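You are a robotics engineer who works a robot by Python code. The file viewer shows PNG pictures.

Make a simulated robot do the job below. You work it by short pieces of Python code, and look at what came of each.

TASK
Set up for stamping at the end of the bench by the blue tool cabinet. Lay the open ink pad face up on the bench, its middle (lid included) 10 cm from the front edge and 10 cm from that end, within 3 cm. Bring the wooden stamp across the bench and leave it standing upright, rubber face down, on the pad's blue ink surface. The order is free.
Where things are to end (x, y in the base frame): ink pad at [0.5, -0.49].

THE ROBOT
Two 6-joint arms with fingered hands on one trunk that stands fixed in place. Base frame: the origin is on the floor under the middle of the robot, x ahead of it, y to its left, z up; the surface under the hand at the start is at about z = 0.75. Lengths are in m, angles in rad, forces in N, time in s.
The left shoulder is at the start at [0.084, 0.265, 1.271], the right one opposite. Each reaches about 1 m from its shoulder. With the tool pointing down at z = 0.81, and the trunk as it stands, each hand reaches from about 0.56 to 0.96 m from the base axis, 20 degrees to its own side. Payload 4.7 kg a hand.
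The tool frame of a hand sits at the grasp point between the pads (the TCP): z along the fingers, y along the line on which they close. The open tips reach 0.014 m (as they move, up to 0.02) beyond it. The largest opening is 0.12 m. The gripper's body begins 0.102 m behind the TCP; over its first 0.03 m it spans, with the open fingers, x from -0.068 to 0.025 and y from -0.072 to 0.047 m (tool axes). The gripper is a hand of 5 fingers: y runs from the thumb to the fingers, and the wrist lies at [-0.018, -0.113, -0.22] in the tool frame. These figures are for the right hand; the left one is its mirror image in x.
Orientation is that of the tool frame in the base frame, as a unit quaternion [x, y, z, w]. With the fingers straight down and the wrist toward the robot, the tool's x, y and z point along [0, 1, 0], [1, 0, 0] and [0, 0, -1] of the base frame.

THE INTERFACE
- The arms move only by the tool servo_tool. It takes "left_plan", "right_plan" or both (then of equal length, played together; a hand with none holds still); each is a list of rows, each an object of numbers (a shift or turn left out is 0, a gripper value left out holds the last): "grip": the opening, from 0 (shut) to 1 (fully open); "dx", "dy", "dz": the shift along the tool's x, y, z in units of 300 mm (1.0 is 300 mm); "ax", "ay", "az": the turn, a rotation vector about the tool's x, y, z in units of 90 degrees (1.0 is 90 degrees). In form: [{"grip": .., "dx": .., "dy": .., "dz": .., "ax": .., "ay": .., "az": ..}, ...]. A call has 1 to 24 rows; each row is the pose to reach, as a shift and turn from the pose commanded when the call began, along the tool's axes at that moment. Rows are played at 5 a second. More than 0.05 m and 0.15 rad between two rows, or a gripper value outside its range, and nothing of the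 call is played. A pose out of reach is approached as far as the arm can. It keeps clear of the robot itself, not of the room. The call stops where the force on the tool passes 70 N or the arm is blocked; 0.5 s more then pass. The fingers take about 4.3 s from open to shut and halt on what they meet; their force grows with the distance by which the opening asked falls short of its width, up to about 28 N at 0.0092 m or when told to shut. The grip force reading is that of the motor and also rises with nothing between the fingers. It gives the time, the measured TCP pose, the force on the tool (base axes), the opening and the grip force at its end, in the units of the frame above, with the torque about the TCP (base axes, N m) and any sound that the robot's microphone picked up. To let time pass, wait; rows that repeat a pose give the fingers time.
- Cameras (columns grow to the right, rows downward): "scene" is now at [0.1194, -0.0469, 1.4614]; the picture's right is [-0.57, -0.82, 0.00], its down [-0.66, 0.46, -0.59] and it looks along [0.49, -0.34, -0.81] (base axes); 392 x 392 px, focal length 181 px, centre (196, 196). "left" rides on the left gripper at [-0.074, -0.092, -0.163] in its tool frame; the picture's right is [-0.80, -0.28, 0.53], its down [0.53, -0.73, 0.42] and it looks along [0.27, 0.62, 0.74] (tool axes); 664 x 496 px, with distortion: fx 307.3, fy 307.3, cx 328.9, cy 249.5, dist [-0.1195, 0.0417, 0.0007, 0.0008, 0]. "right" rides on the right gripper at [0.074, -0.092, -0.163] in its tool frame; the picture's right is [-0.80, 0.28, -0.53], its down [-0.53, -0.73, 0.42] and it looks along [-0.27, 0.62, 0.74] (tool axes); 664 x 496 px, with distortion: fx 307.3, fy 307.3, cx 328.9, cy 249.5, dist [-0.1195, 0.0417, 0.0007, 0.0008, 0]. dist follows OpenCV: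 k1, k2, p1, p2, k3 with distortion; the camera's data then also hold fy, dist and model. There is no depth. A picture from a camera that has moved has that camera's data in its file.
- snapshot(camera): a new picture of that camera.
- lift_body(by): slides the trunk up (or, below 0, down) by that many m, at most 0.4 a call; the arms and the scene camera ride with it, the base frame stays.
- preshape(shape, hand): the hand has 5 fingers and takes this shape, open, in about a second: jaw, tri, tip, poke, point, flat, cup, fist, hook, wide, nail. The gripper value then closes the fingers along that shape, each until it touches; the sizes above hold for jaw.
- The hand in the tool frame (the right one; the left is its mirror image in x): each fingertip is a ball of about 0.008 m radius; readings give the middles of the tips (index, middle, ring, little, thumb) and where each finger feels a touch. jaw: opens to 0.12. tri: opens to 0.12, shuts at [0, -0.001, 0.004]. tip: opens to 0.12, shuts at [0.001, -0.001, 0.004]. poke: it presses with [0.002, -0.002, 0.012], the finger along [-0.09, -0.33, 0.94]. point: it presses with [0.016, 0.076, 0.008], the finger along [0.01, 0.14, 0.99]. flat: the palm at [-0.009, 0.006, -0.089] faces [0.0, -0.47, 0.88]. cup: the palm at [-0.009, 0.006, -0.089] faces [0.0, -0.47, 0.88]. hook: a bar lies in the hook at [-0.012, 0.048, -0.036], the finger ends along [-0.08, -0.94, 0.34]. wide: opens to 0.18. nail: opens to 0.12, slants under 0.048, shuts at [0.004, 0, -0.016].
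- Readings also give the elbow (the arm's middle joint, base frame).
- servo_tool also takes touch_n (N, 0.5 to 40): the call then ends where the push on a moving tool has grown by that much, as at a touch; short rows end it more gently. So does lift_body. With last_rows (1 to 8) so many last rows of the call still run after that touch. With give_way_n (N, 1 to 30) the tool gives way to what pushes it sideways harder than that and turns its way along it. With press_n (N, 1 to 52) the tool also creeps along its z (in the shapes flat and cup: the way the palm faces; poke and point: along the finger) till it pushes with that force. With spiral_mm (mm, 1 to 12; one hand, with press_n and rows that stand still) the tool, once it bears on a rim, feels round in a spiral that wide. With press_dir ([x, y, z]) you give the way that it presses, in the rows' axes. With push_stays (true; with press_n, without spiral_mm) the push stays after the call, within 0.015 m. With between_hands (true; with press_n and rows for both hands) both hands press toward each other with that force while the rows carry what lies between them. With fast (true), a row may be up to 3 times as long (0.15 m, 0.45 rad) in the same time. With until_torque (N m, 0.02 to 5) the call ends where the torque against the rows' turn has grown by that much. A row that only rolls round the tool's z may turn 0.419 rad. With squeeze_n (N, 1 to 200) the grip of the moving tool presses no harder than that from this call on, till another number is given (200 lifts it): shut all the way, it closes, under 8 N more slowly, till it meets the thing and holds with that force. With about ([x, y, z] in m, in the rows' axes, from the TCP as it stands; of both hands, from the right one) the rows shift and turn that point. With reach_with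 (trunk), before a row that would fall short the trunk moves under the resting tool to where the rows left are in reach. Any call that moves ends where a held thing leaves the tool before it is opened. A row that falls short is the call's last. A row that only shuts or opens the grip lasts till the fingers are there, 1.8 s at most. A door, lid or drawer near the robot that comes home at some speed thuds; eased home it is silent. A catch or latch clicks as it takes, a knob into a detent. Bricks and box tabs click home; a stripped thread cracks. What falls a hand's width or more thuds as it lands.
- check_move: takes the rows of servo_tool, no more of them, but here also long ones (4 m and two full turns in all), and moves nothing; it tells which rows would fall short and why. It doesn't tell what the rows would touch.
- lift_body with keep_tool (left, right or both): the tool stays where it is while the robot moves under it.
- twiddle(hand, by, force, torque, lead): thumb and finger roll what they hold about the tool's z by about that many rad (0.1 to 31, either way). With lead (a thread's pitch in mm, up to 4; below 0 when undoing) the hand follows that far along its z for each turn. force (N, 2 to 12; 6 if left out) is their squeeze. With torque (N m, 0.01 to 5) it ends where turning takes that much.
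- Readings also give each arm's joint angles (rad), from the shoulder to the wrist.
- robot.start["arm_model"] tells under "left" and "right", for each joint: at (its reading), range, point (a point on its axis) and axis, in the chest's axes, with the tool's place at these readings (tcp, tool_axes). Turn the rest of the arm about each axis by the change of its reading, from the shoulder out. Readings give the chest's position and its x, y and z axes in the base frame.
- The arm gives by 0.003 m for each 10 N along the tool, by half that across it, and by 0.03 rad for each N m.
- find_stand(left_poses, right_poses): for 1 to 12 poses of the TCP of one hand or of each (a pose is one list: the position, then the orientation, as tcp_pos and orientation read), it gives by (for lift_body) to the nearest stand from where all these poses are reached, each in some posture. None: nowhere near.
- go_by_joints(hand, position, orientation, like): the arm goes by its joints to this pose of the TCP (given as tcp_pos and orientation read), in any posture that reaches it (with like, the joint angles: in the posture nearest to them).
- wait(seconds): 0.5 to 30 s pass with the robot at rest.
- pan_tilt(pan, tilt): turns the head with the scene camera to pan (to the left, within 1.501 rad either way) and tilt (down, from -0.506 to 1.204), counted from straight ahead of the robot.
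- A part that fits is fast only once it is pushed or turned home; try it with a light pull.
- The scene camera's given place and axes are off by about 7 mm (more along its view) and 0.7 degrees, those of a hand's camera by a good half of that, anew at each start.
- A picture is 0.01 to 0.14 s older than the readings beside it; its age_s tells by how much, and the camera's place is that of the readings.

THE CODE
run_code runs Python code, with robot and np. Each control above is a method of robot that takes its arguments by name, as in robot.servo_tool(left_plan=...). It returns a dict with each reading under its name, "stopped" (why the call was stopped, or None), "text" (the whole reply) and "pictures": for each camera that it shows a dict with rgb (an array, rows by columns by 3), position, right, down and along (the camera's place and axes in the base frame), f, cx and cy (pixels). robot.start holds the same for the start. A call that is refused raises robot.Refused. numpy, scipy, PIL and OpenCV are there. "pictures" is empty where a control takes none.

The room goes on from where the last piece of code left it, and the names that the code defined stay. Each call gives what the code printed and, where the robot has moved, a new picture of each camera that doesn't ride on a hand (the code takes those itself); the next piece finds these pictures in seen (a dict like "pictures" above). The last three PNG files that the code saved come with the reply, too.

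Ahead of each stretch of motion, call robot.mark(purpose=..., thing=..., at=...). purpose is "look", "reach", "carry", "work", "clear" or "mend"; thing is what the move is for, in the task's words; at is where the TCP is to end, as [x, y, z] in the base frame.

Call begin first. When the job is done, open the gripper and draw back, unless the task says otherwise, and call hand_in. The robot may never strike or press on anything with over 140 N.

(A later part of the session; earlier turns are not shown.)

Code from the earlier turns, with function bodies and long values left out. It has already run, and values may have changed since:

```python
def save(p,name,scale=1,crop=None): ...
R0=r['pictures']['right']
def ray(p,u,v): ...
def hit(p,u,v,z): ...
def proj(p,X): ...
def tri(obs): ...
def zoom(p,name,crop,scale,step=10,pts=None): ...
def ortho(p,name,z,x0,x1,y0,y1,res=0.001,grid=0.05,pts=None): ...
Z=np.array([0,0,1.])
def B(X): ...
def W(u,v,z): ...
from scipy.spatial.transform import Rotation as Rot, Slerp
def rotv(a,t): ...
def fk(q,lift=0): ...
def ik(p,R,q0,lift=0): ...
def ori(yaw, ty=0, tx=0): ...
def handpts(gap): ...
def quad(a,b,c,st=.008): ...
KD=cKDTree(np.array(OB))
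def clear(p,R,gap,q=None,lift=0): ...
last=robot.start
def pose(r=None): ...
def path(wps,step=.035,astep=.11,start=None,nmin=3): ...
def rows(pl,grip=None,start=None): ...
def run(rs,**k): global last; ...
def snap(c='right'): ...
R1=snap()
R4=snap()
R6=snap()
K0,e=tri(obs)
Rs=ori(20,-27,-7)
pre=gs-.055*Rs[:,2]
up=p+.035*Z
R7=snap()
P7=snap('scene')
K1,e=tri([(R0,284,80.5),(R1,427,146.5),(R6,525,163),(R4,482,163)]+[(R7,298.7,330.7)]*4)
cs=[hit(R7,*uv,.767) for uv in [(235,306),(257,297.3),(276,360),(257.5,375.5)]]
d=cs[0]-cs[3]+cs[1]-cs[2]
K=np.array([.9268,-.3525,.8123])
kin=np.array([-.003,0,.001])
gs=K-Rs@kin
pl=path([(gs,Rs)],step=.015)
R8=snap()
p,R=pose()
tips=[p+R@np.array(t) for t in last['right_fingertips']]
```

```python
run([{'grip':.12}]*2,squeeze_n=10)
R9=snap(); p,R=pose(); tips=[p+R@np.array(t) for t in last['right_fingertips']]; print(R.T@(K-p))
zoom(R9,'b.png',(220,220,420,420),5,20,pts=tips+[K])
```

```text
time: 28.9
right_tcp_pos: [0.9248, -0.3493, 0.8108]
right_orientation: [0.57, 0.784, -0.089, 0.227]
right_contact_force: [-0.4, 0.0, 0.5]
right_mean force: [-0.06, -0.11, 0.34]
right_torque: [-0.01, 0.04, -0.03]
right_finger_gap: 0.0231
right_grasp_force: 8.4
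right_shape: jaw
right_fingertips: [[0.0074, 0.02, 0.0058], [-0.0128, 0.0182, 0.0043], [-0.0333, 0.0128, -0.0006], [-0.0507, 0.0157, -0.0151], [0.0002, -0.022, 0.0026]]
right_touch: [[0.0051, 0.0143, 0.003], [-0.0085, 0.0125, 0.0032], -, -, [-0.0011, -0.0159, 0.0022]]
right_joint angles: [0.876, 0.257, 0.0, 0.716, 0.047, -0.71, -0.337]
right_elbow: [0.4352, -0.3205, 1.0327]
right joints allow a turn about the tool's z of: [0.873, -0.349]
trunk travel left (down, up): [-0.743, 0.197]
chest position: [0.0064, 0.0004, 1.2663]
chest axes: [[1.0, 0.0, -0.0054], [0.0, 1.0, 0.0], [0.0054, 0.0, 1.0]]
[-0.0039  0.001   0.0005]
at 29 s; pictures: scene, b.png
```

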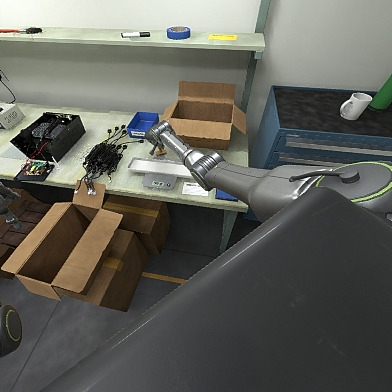

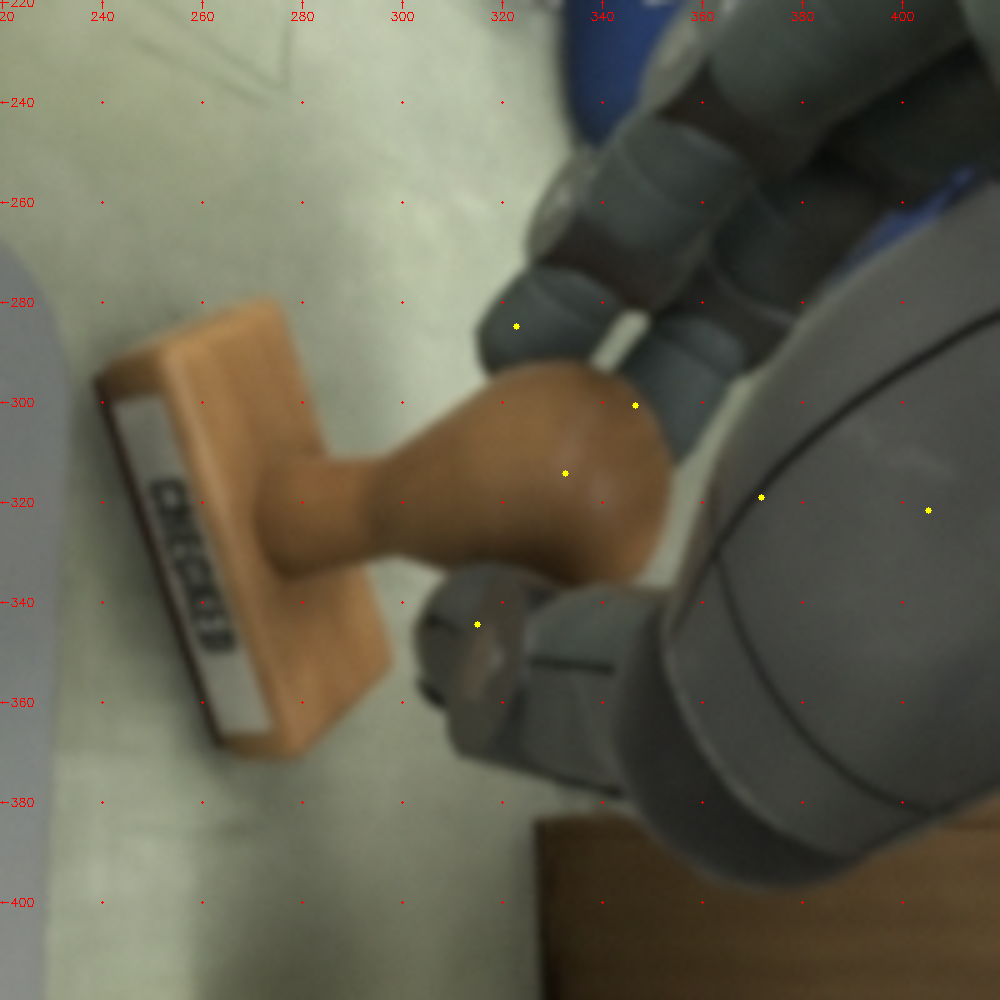

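```python
pg,Rg=pose()
cs=[hit(R9,*uv,.767) for uv in [(251,289),(275,278.7),(298.5,352),(279,371.5)]]; cb=np.mean(cs,0); d=cs[0]-cs[3]+cs[1]-cs[2]; syaw=np.degrees(np.arctan2(d[1],d[0])); print(cb,syaw)
foot=np.array([.9258,-.3530,.75]); foot_t=Rg.T@(foot-pg)
Rpl=Rot.from_euler('z',45.4-syaw,degrees=True).as_matrix()@Rg
ink=W(.1045,.0640,.764); ppl=ink-Rpl@foot_t; print(ppl,B(ppl))
robot.mark(purpose='carry',thing='wooden stamp',at=[float(x) for x in ppl])
pl=path([(pg+[-.001,.002,.02],Rg),(W(.513,.276,.862),Rg)],step=.016)
run(rows(pl))
R10=snap(); zoom(R10,'b.png',(220,220,420,420),5,20)
```

```text
[ 0.9252 -0.3524  0.767 ] 74.56625075416947
[ 0.4753 -0.4655  0.8248] [0.1078 0.062  0.8248]
time: 30.6
right_tcp_pos: [0.9134, -0.3357, 0.8624]
right_orientation: [0.57, 0.784, -0.089, 0.227]
right_contact_force: [0.2, 0.3, -0.4]
right_torque: [-0.01, -0.01, 0.0]
right_finger_gap: 0.0228
right_grasp_force: 8.0
right_shape: jaw
right_fingertips: [[0.0071, 0.0181, 0.0044], [-0.0128, 0.0182, 0.0043], [-0.0333, 0.0128, -0.0006], [-0.0508, 0.0152, -0.015], [-0.0002, -0.0233, 0.0025]]
right_touch: [[0.0047, 0.0143, 0.003], [-0.0092, 0.0115, 0.0043], -, -, [-0.0012, -0.0158, 0.0014]]
right_joint angles: [0.838, 0.253, 0.0, 0.96, 0.035, -0.918, -0.326]
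right_elbow: [0.4251, -0.3213, 1.0169]
right joints allow a turn about the tool's z of: [1.222, -0.698]
trunk travel left (down, up): [-0.743, 0.197]
chest position: [0.0063, 0.0005, 1.2663]
chest axes: [[1.0, 0.0, -0.0053], [0.0, 1.0, 0.0], [0.0053, 0.0, 1.0]]
at 31 s; pictures: scene, b.png
```

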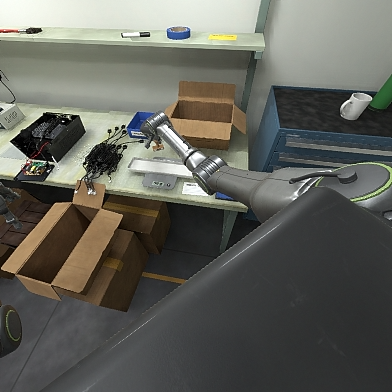

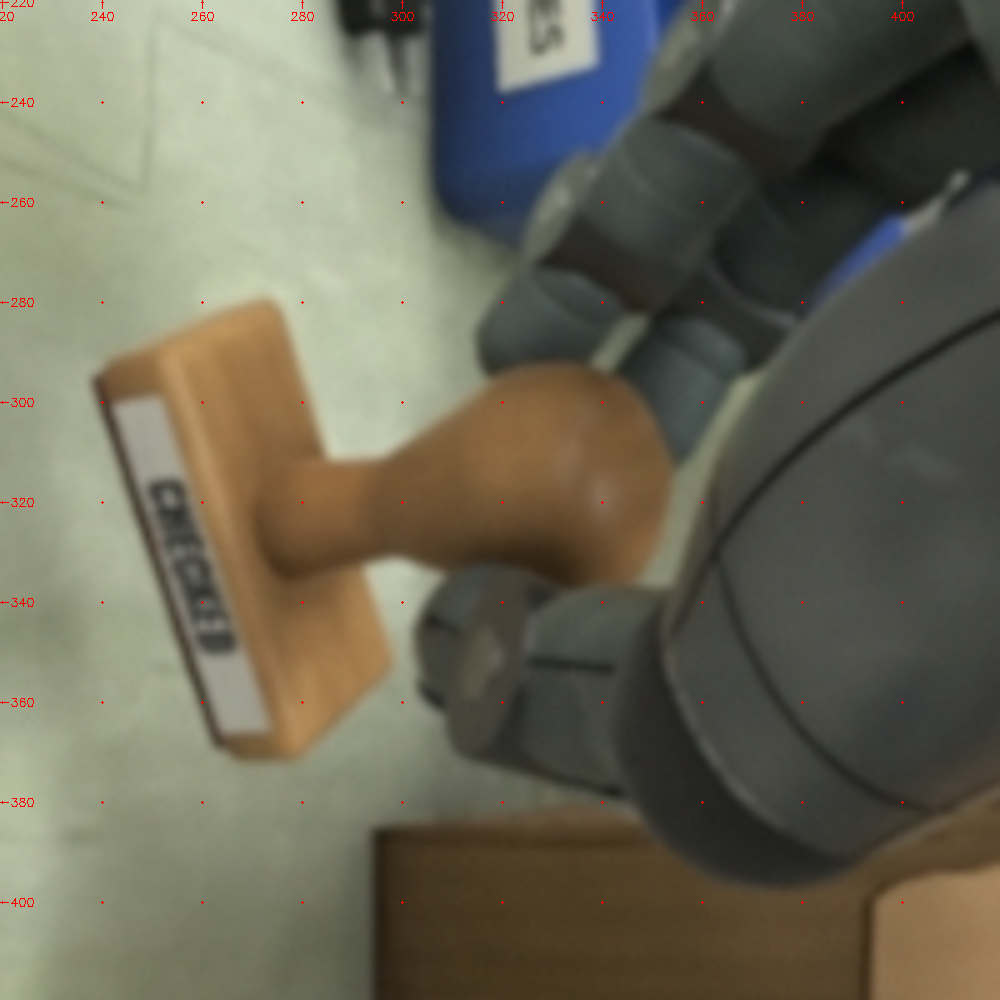

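```python
def Ry(f): return Rot.from_euler('z',f*(45.4-syaw),degrees=True).as_matrix()@Rg
pl=path([(W(.488,.225,.888),Ry(.03)),(W(.36,.145,.895),Ry(.35)),(W(.19,.082,.882),Ry(.85)),(ppl+.022*Z,Rpl)],step=.03)
q=np.array(last['right_joint angles']); cl=[]
for p_,R_ in pl:
    q,e=ik(p_,R_,q); cl.append((clear(p_,R_,.03,q)[0],KD.query(p_+R_@foot_t)[0],e))
cl=np.array(cl); print(len(pl),cl.min(0),cl[:,2].max())
ck=robot.check_move(right_plan=rows(pl+[(ppl-.003*Z,Rpl)]))['text']; print(ck)
if ck.startswith('every row') and cl[:,:2].min()>.03:
    run(rows(pl))
    R11=snap(); p,R=pose(); print(B(p+R@foot_t)); save(R11,'a.png',1.5); zoom(R11,'b.png',(140,220,400,440),4,20,pts=[ink,p+R@foot_t]); zoom(snap('scene'),'c.png',(140,110,290,240),6)
```

```text
19 [0.045  0.0403 0.    ] 1.3036323247968224e-08
every row is in reach
right fingertips at the last pose, as now bent (base frame): [[0.497, -0.465, 0.815], [0.492, -0.482, 0.825], [0.483, -0.497, 0.837], [0.481, -0.506, 0.859], [0.455, -0.464, 0.815]]
time: 35.6
right_tcp_pos: [0.4762, -0.4655, 0.8456]
right_orientation: [0.749, 0.617, -0.142, 0.197]
right_contact_force: [0.3, 0.0, -1.0]
right_torque: [0.01, -0.05, 0.01]
right_finger_gap: 0.0229
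right_grasp_force: 6.9
right_shape: jaw
right_fingertips: [[0.0071, 0.0181, 0.0044], [-0.0124, 0.0173, 0.0044], [-0.0333, 0.0128, -0.0006], [-0.0508, 0.0152, -0.015], [-0.0002, -0.0233, 0.0025]]
right_touch: [[0.0057, 0.0138, 0.003], [-0.0089, 0.0117, 0.0026], -, -, [0.0004, -0.0159, 0.0021]]
right_joint angles: [-0.054, 0.386, 0.0, 2.304, -0.206, -1.571, 0.099]
right_elbow: [0.0796, -0.4264, 0.8699]
right joints allow a turn about the tool's z of: [1.571, -1.745]
trunk travel left (down, up): [-0.743, 0.197]
chest position: [0.0045, -0.0018, 1.2667]
chest axes: [[1.0, 0.0, -0.0035], [0.0, 1.0, 0.0005], [0.0035, -0.0005, 1.0]]
[0.1053 0.0646 0.7848]
at 36 s; pictures: scene, a.png, b.png, c.png
```

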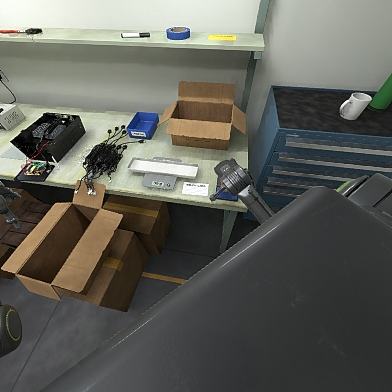

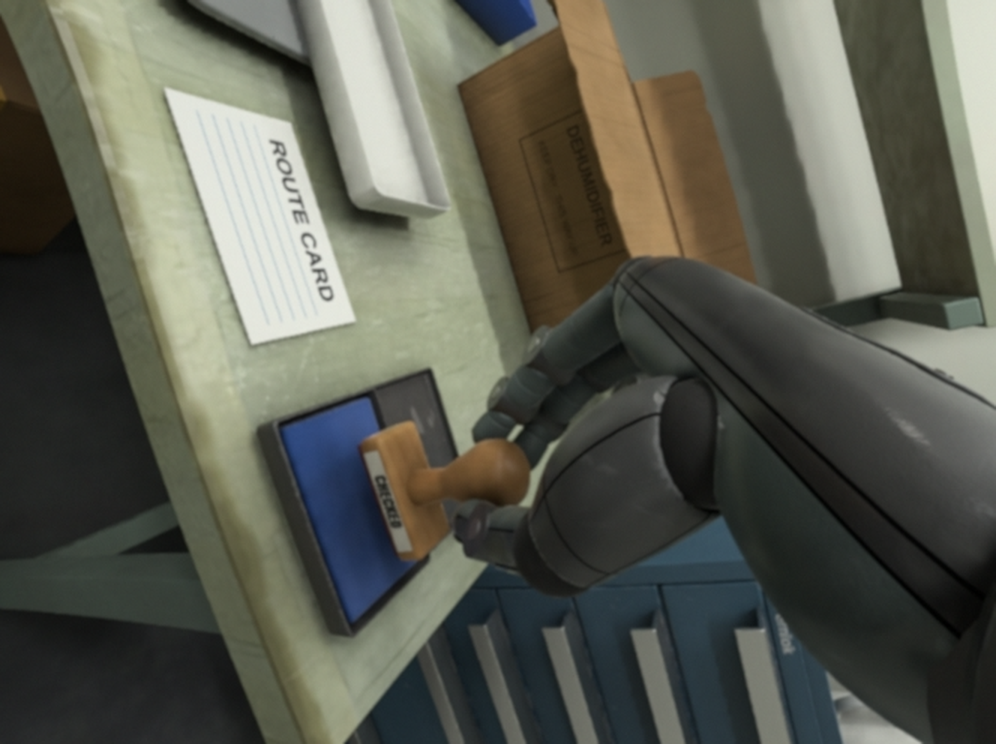

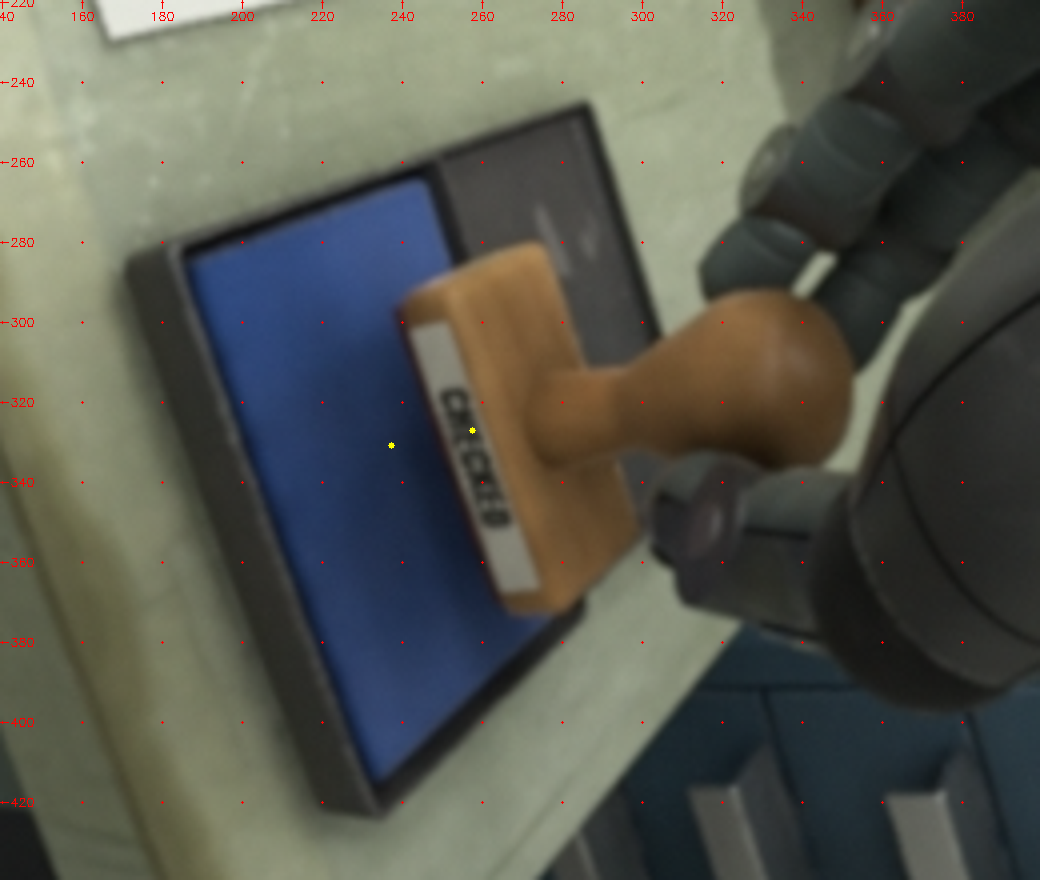

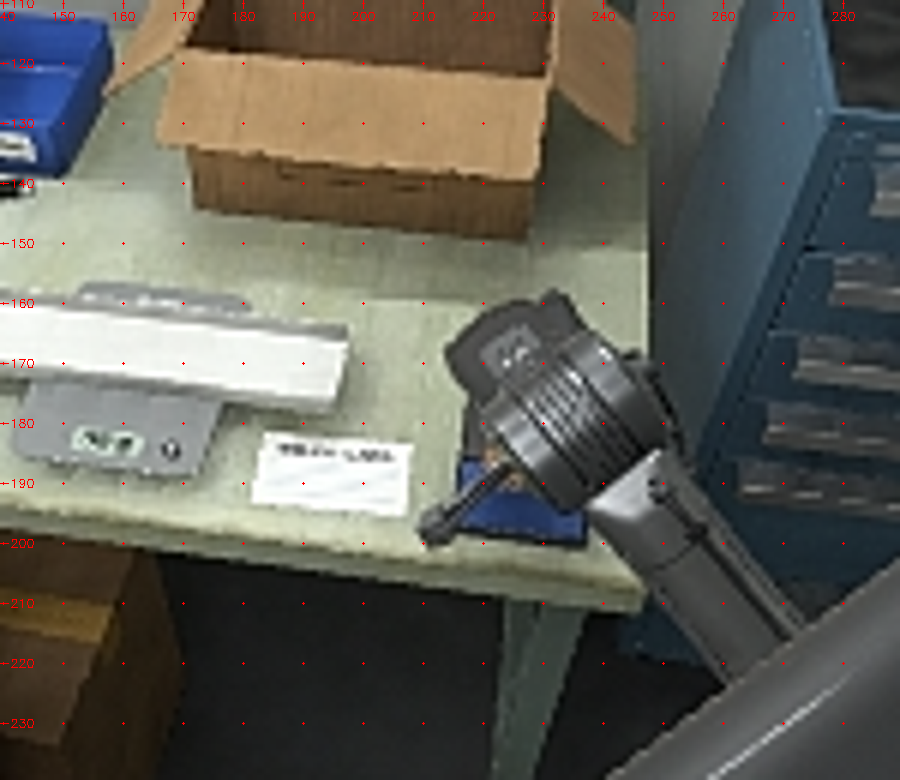

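```python
print([B(hit(R11,*uv,.764)) for uv in [(186.5,285),(245,264),(233.5,416)]])
p,R=pose()
dz=[.004,.009,.013,.016,.018,.0195,.021,.0225,.024,.0255]
run(rows([(p-d*Z,R) for d in dz]),touch_n=2)
R12=snap(); p,R=pose(); print(B(p+R@foot_t)); zoom(R12,'b.png',(140,220,400,440),4,20,pts=[ink,p+R@foot_t])
```

```text
[array([0.1509, 0.0331, 0.764 ]), array([0.1515, 0.0946, 0.764 ]), array([0.0514, 0.0344, 0.764 ])]
time: 38.0
right_tcp_pos: [0.4772, -0.4656, 0.8254]
right_orientation: [0.749, 0.617, -0.142, 0.197]
right_contact_force: [-0.3, 0.5, 0.5]
right_torque: [0.03, 0.03, -0.03]
right_finger_gap: 0.0227
right_grasp_force: 7.9
right_shape: jaw
right_fingertips: [[0.008, 0.0191, 0.0054], [-0.0124, 0.0173, 0.0044], [-0.0333, 0.0128, -0.0006], [-0.0508, 0.0152, -0.015], [0.0019, -0.0233, 0.0024]]
right_touch: [[0.0063, 0.0143, 0.0025], [-0.0087, 0.0125, 0.0026], -, -, [-0.001, -0.0156, 0.0021]]
right_joint angles: [-0.079, 0.354, 0.0, 2.26, -0.232, -1.501, 0.094]
right_elbow: [0.0667, -0.4139, 0.8665]
right joints allow a turn about the tool's z of: [1.745, -1.745]
trunk travel left (down, up): [-0.743, 0.197]
chest position: [0.0043, -0.0017, 1.2667]
chest axes: [[1.0, 0.0, -0.0033], [0.0, 1.0, 0.0004], [0.0033, -0.0004, 1.0]]
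stopped in row 10 (right hand): the force on the tool changed by as much as was asked; the commanded pose now lies on the row's line, as far along as the tool got
[0.1059 0.0654 0.7646]
at 38 s; pictures: scene, b.png
```

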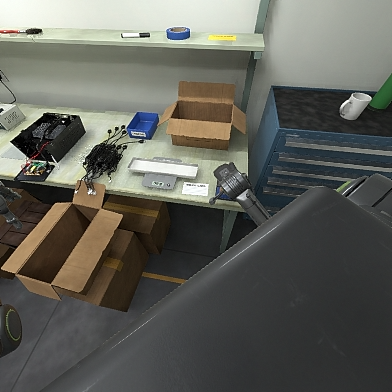

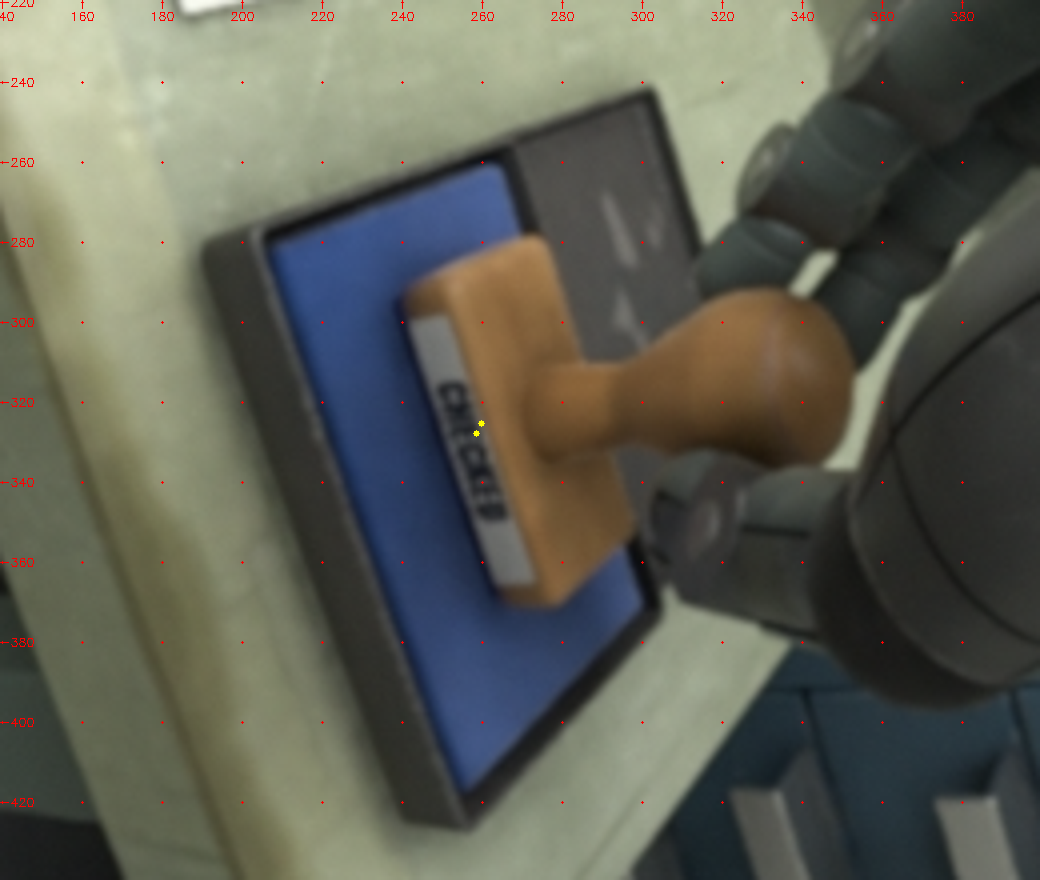

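```python
p,R=pose(); end=np.array([.48,-.50,.97])
pl=path([(p-.025*R[:,2]+.02*Z,R),(end,ori(8,-12,-3))],step=.025)
full=[(p,R)]*2+pl; gr=[.55,.55]+list(np.linspace(.6,1,len(pl)))
ck=robot.check_move(right_plan=rows(full,gr))['text']; print(ck)
if ck.startswith('every row'):
    robot.mark(purpose='clear',thing='wooden stamp',at=[float(x) for x in end])
    run([{'grip':.5}])
    if last['right_finger_gap']>.05:
        run(rows(pl,np.linspace(.55,1,len(pl))))
R13=snap(); P13=snap('scene'); save(R13,'a.png',1.5); zoom(P13,'b.png',(120,100,290,240),6); ortho(R13,'c.png',.764,.33,.65,-.65,-.33,res=.0004,grid=.02,pts=[(.5,-.49)])
```

```text
every row is in reach
right fingertips at the last pose, as now bent (base frame): [[0.497, -0.491, 0.964], [0.499, -0.511, 0.969], [0.496, -0.531, 0.977], [0.499, -0.545, 0.996], [0.457, -0.503, 0.965]]
time: 39.8
right_tcp_pos: [0.4776, -0.4656, 0.8248]
right_orientation: [0.749, 0.617, -0.142, 0.198]
right_contact_force: [-0.9, 0.4, -0.8]
right_mean force: [0.05, 0.06, 0.39]
right_torque: [-0.03, -0.03, -0.02]
right_finger_gap: 0.0594
right_grasp_force: 0.0
right_shape: jaw
right_fingertips: [[0.0074, 0.0384, 0.0045], [-0.0123, 0.0379, 0.0052], [-0.0331, 0.0397, 0.0002], [-0.0499, 0.0414, -0.0141], [0.0, -0.0397, 0.0029]]
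right_joint angles: [-0.08, 0.356, 0.0, 2.26, -0.23, -1.499, 0.096]
right_elbow: [0.0661, -0.4154, 0.8649]
right joints allow a turn about the tool's z of: [1.745, -1.745]
trunk travel left (down, up): [-0.743, 0.197]
chest position: [0.0044, -0.0017, 1.2667]
chest axes: [[1.0, 0.0, -0.0034], [0.0, 1.0, 0.0004], [0.0034, -0.0004, 1.0]]
time: 42.4
right_tcp_pos: [0.48, -0.5013, 0.9688]
right_orientation: [0.655, 0.748, -0.047, 0.096]
right_contact_force: [0.9, 0.1, 0.1]
right_torque: [0.0, 0.0, -0.03]
right_finger_gap: 0.1159
right_grasp_force: 0.0
right_shape: jaw
right_fingertips: [[0.0065, 0.0669, 0.0039], [-0.0128, 0.067, 0.0052], [-0.0335, 0.0699, 0.0019], [-0.0512, 0.0667, -0.0216], [-0.0001, -0.0699, 0.0028]]
right_joint angles: [-0.077, 1.293, 0.0, 2.339, 0.766, -1.218, 0.574]
right_elbow: [0.0845, -0.6777, 1.1474]
right joints allow a turn about the tool's z of: [0.698, -1.745]
trunk travel left (down, up): [-0.743, 0.197]
chest position: [0.0046, -0.0024, 1.2668]
chest axes: [[1.0, 0.0001, -0.0034], [-0.0001, 1.0, 0.0014], [0.0034, -0.0014, 1.0]]
at 42 s; pictures: scene, a.png, b.png, c.png
```

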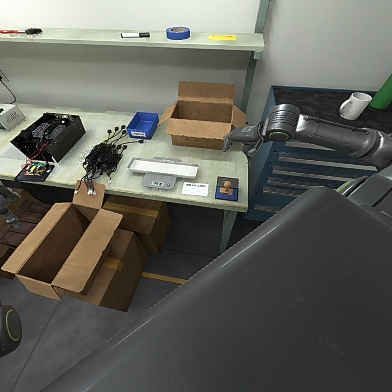

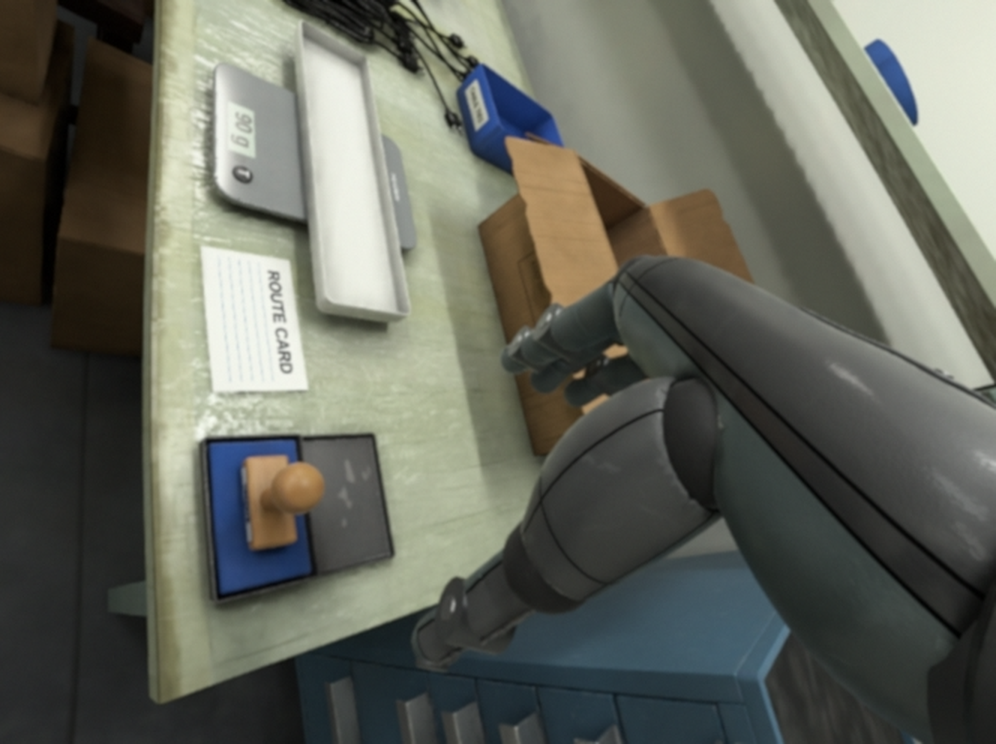

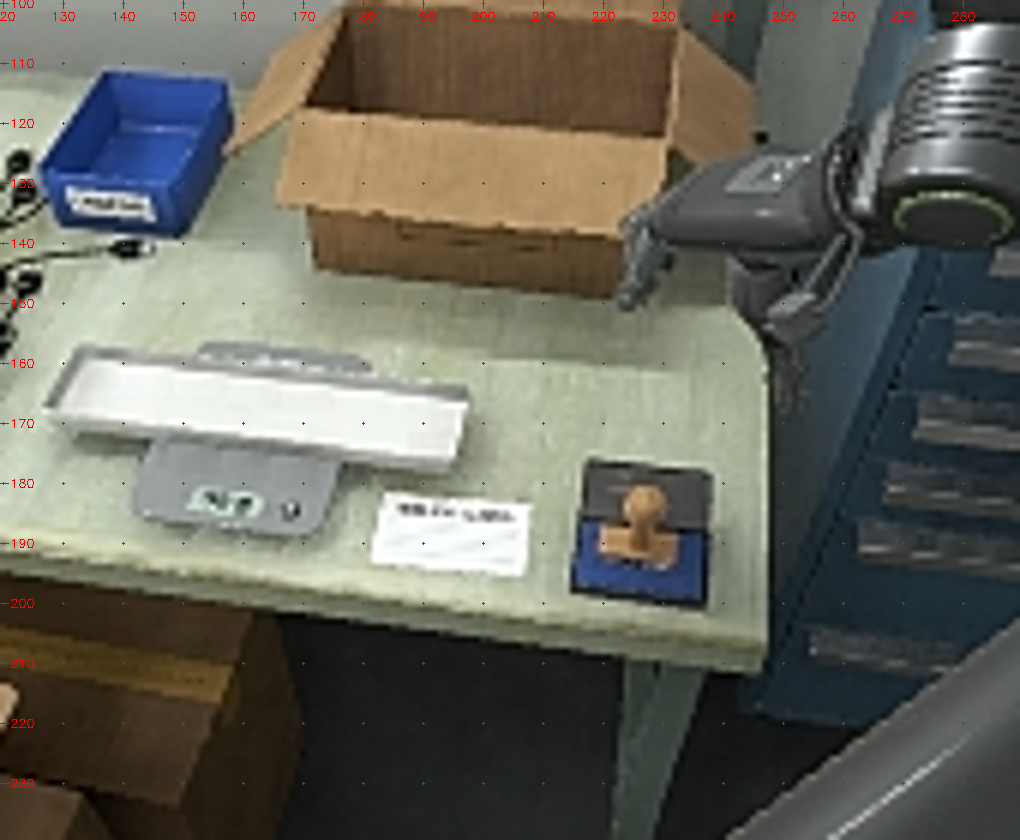

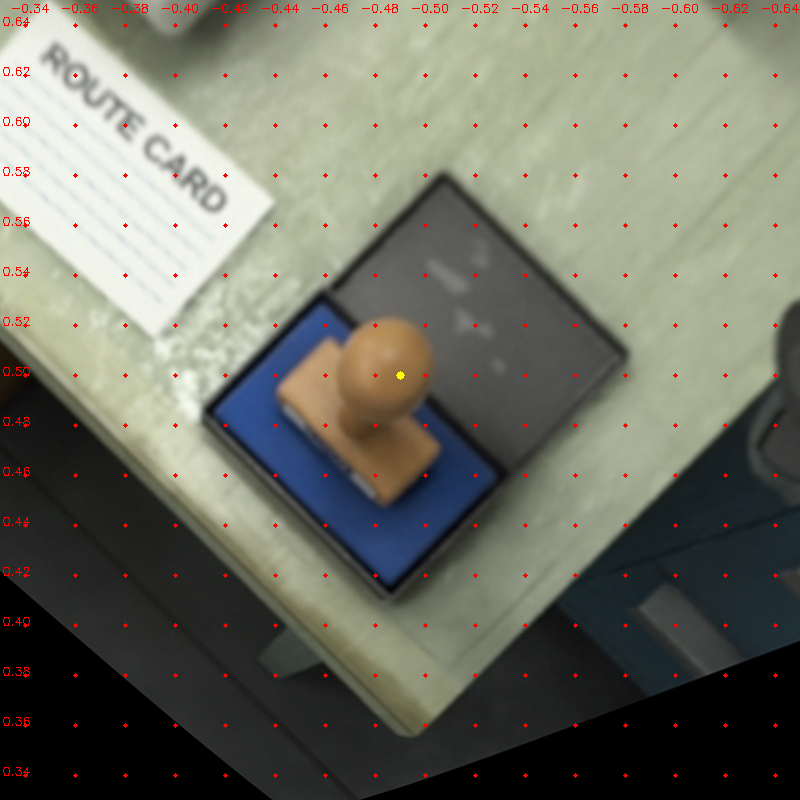

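Request:
hand_in()

```text
Handed in.
```

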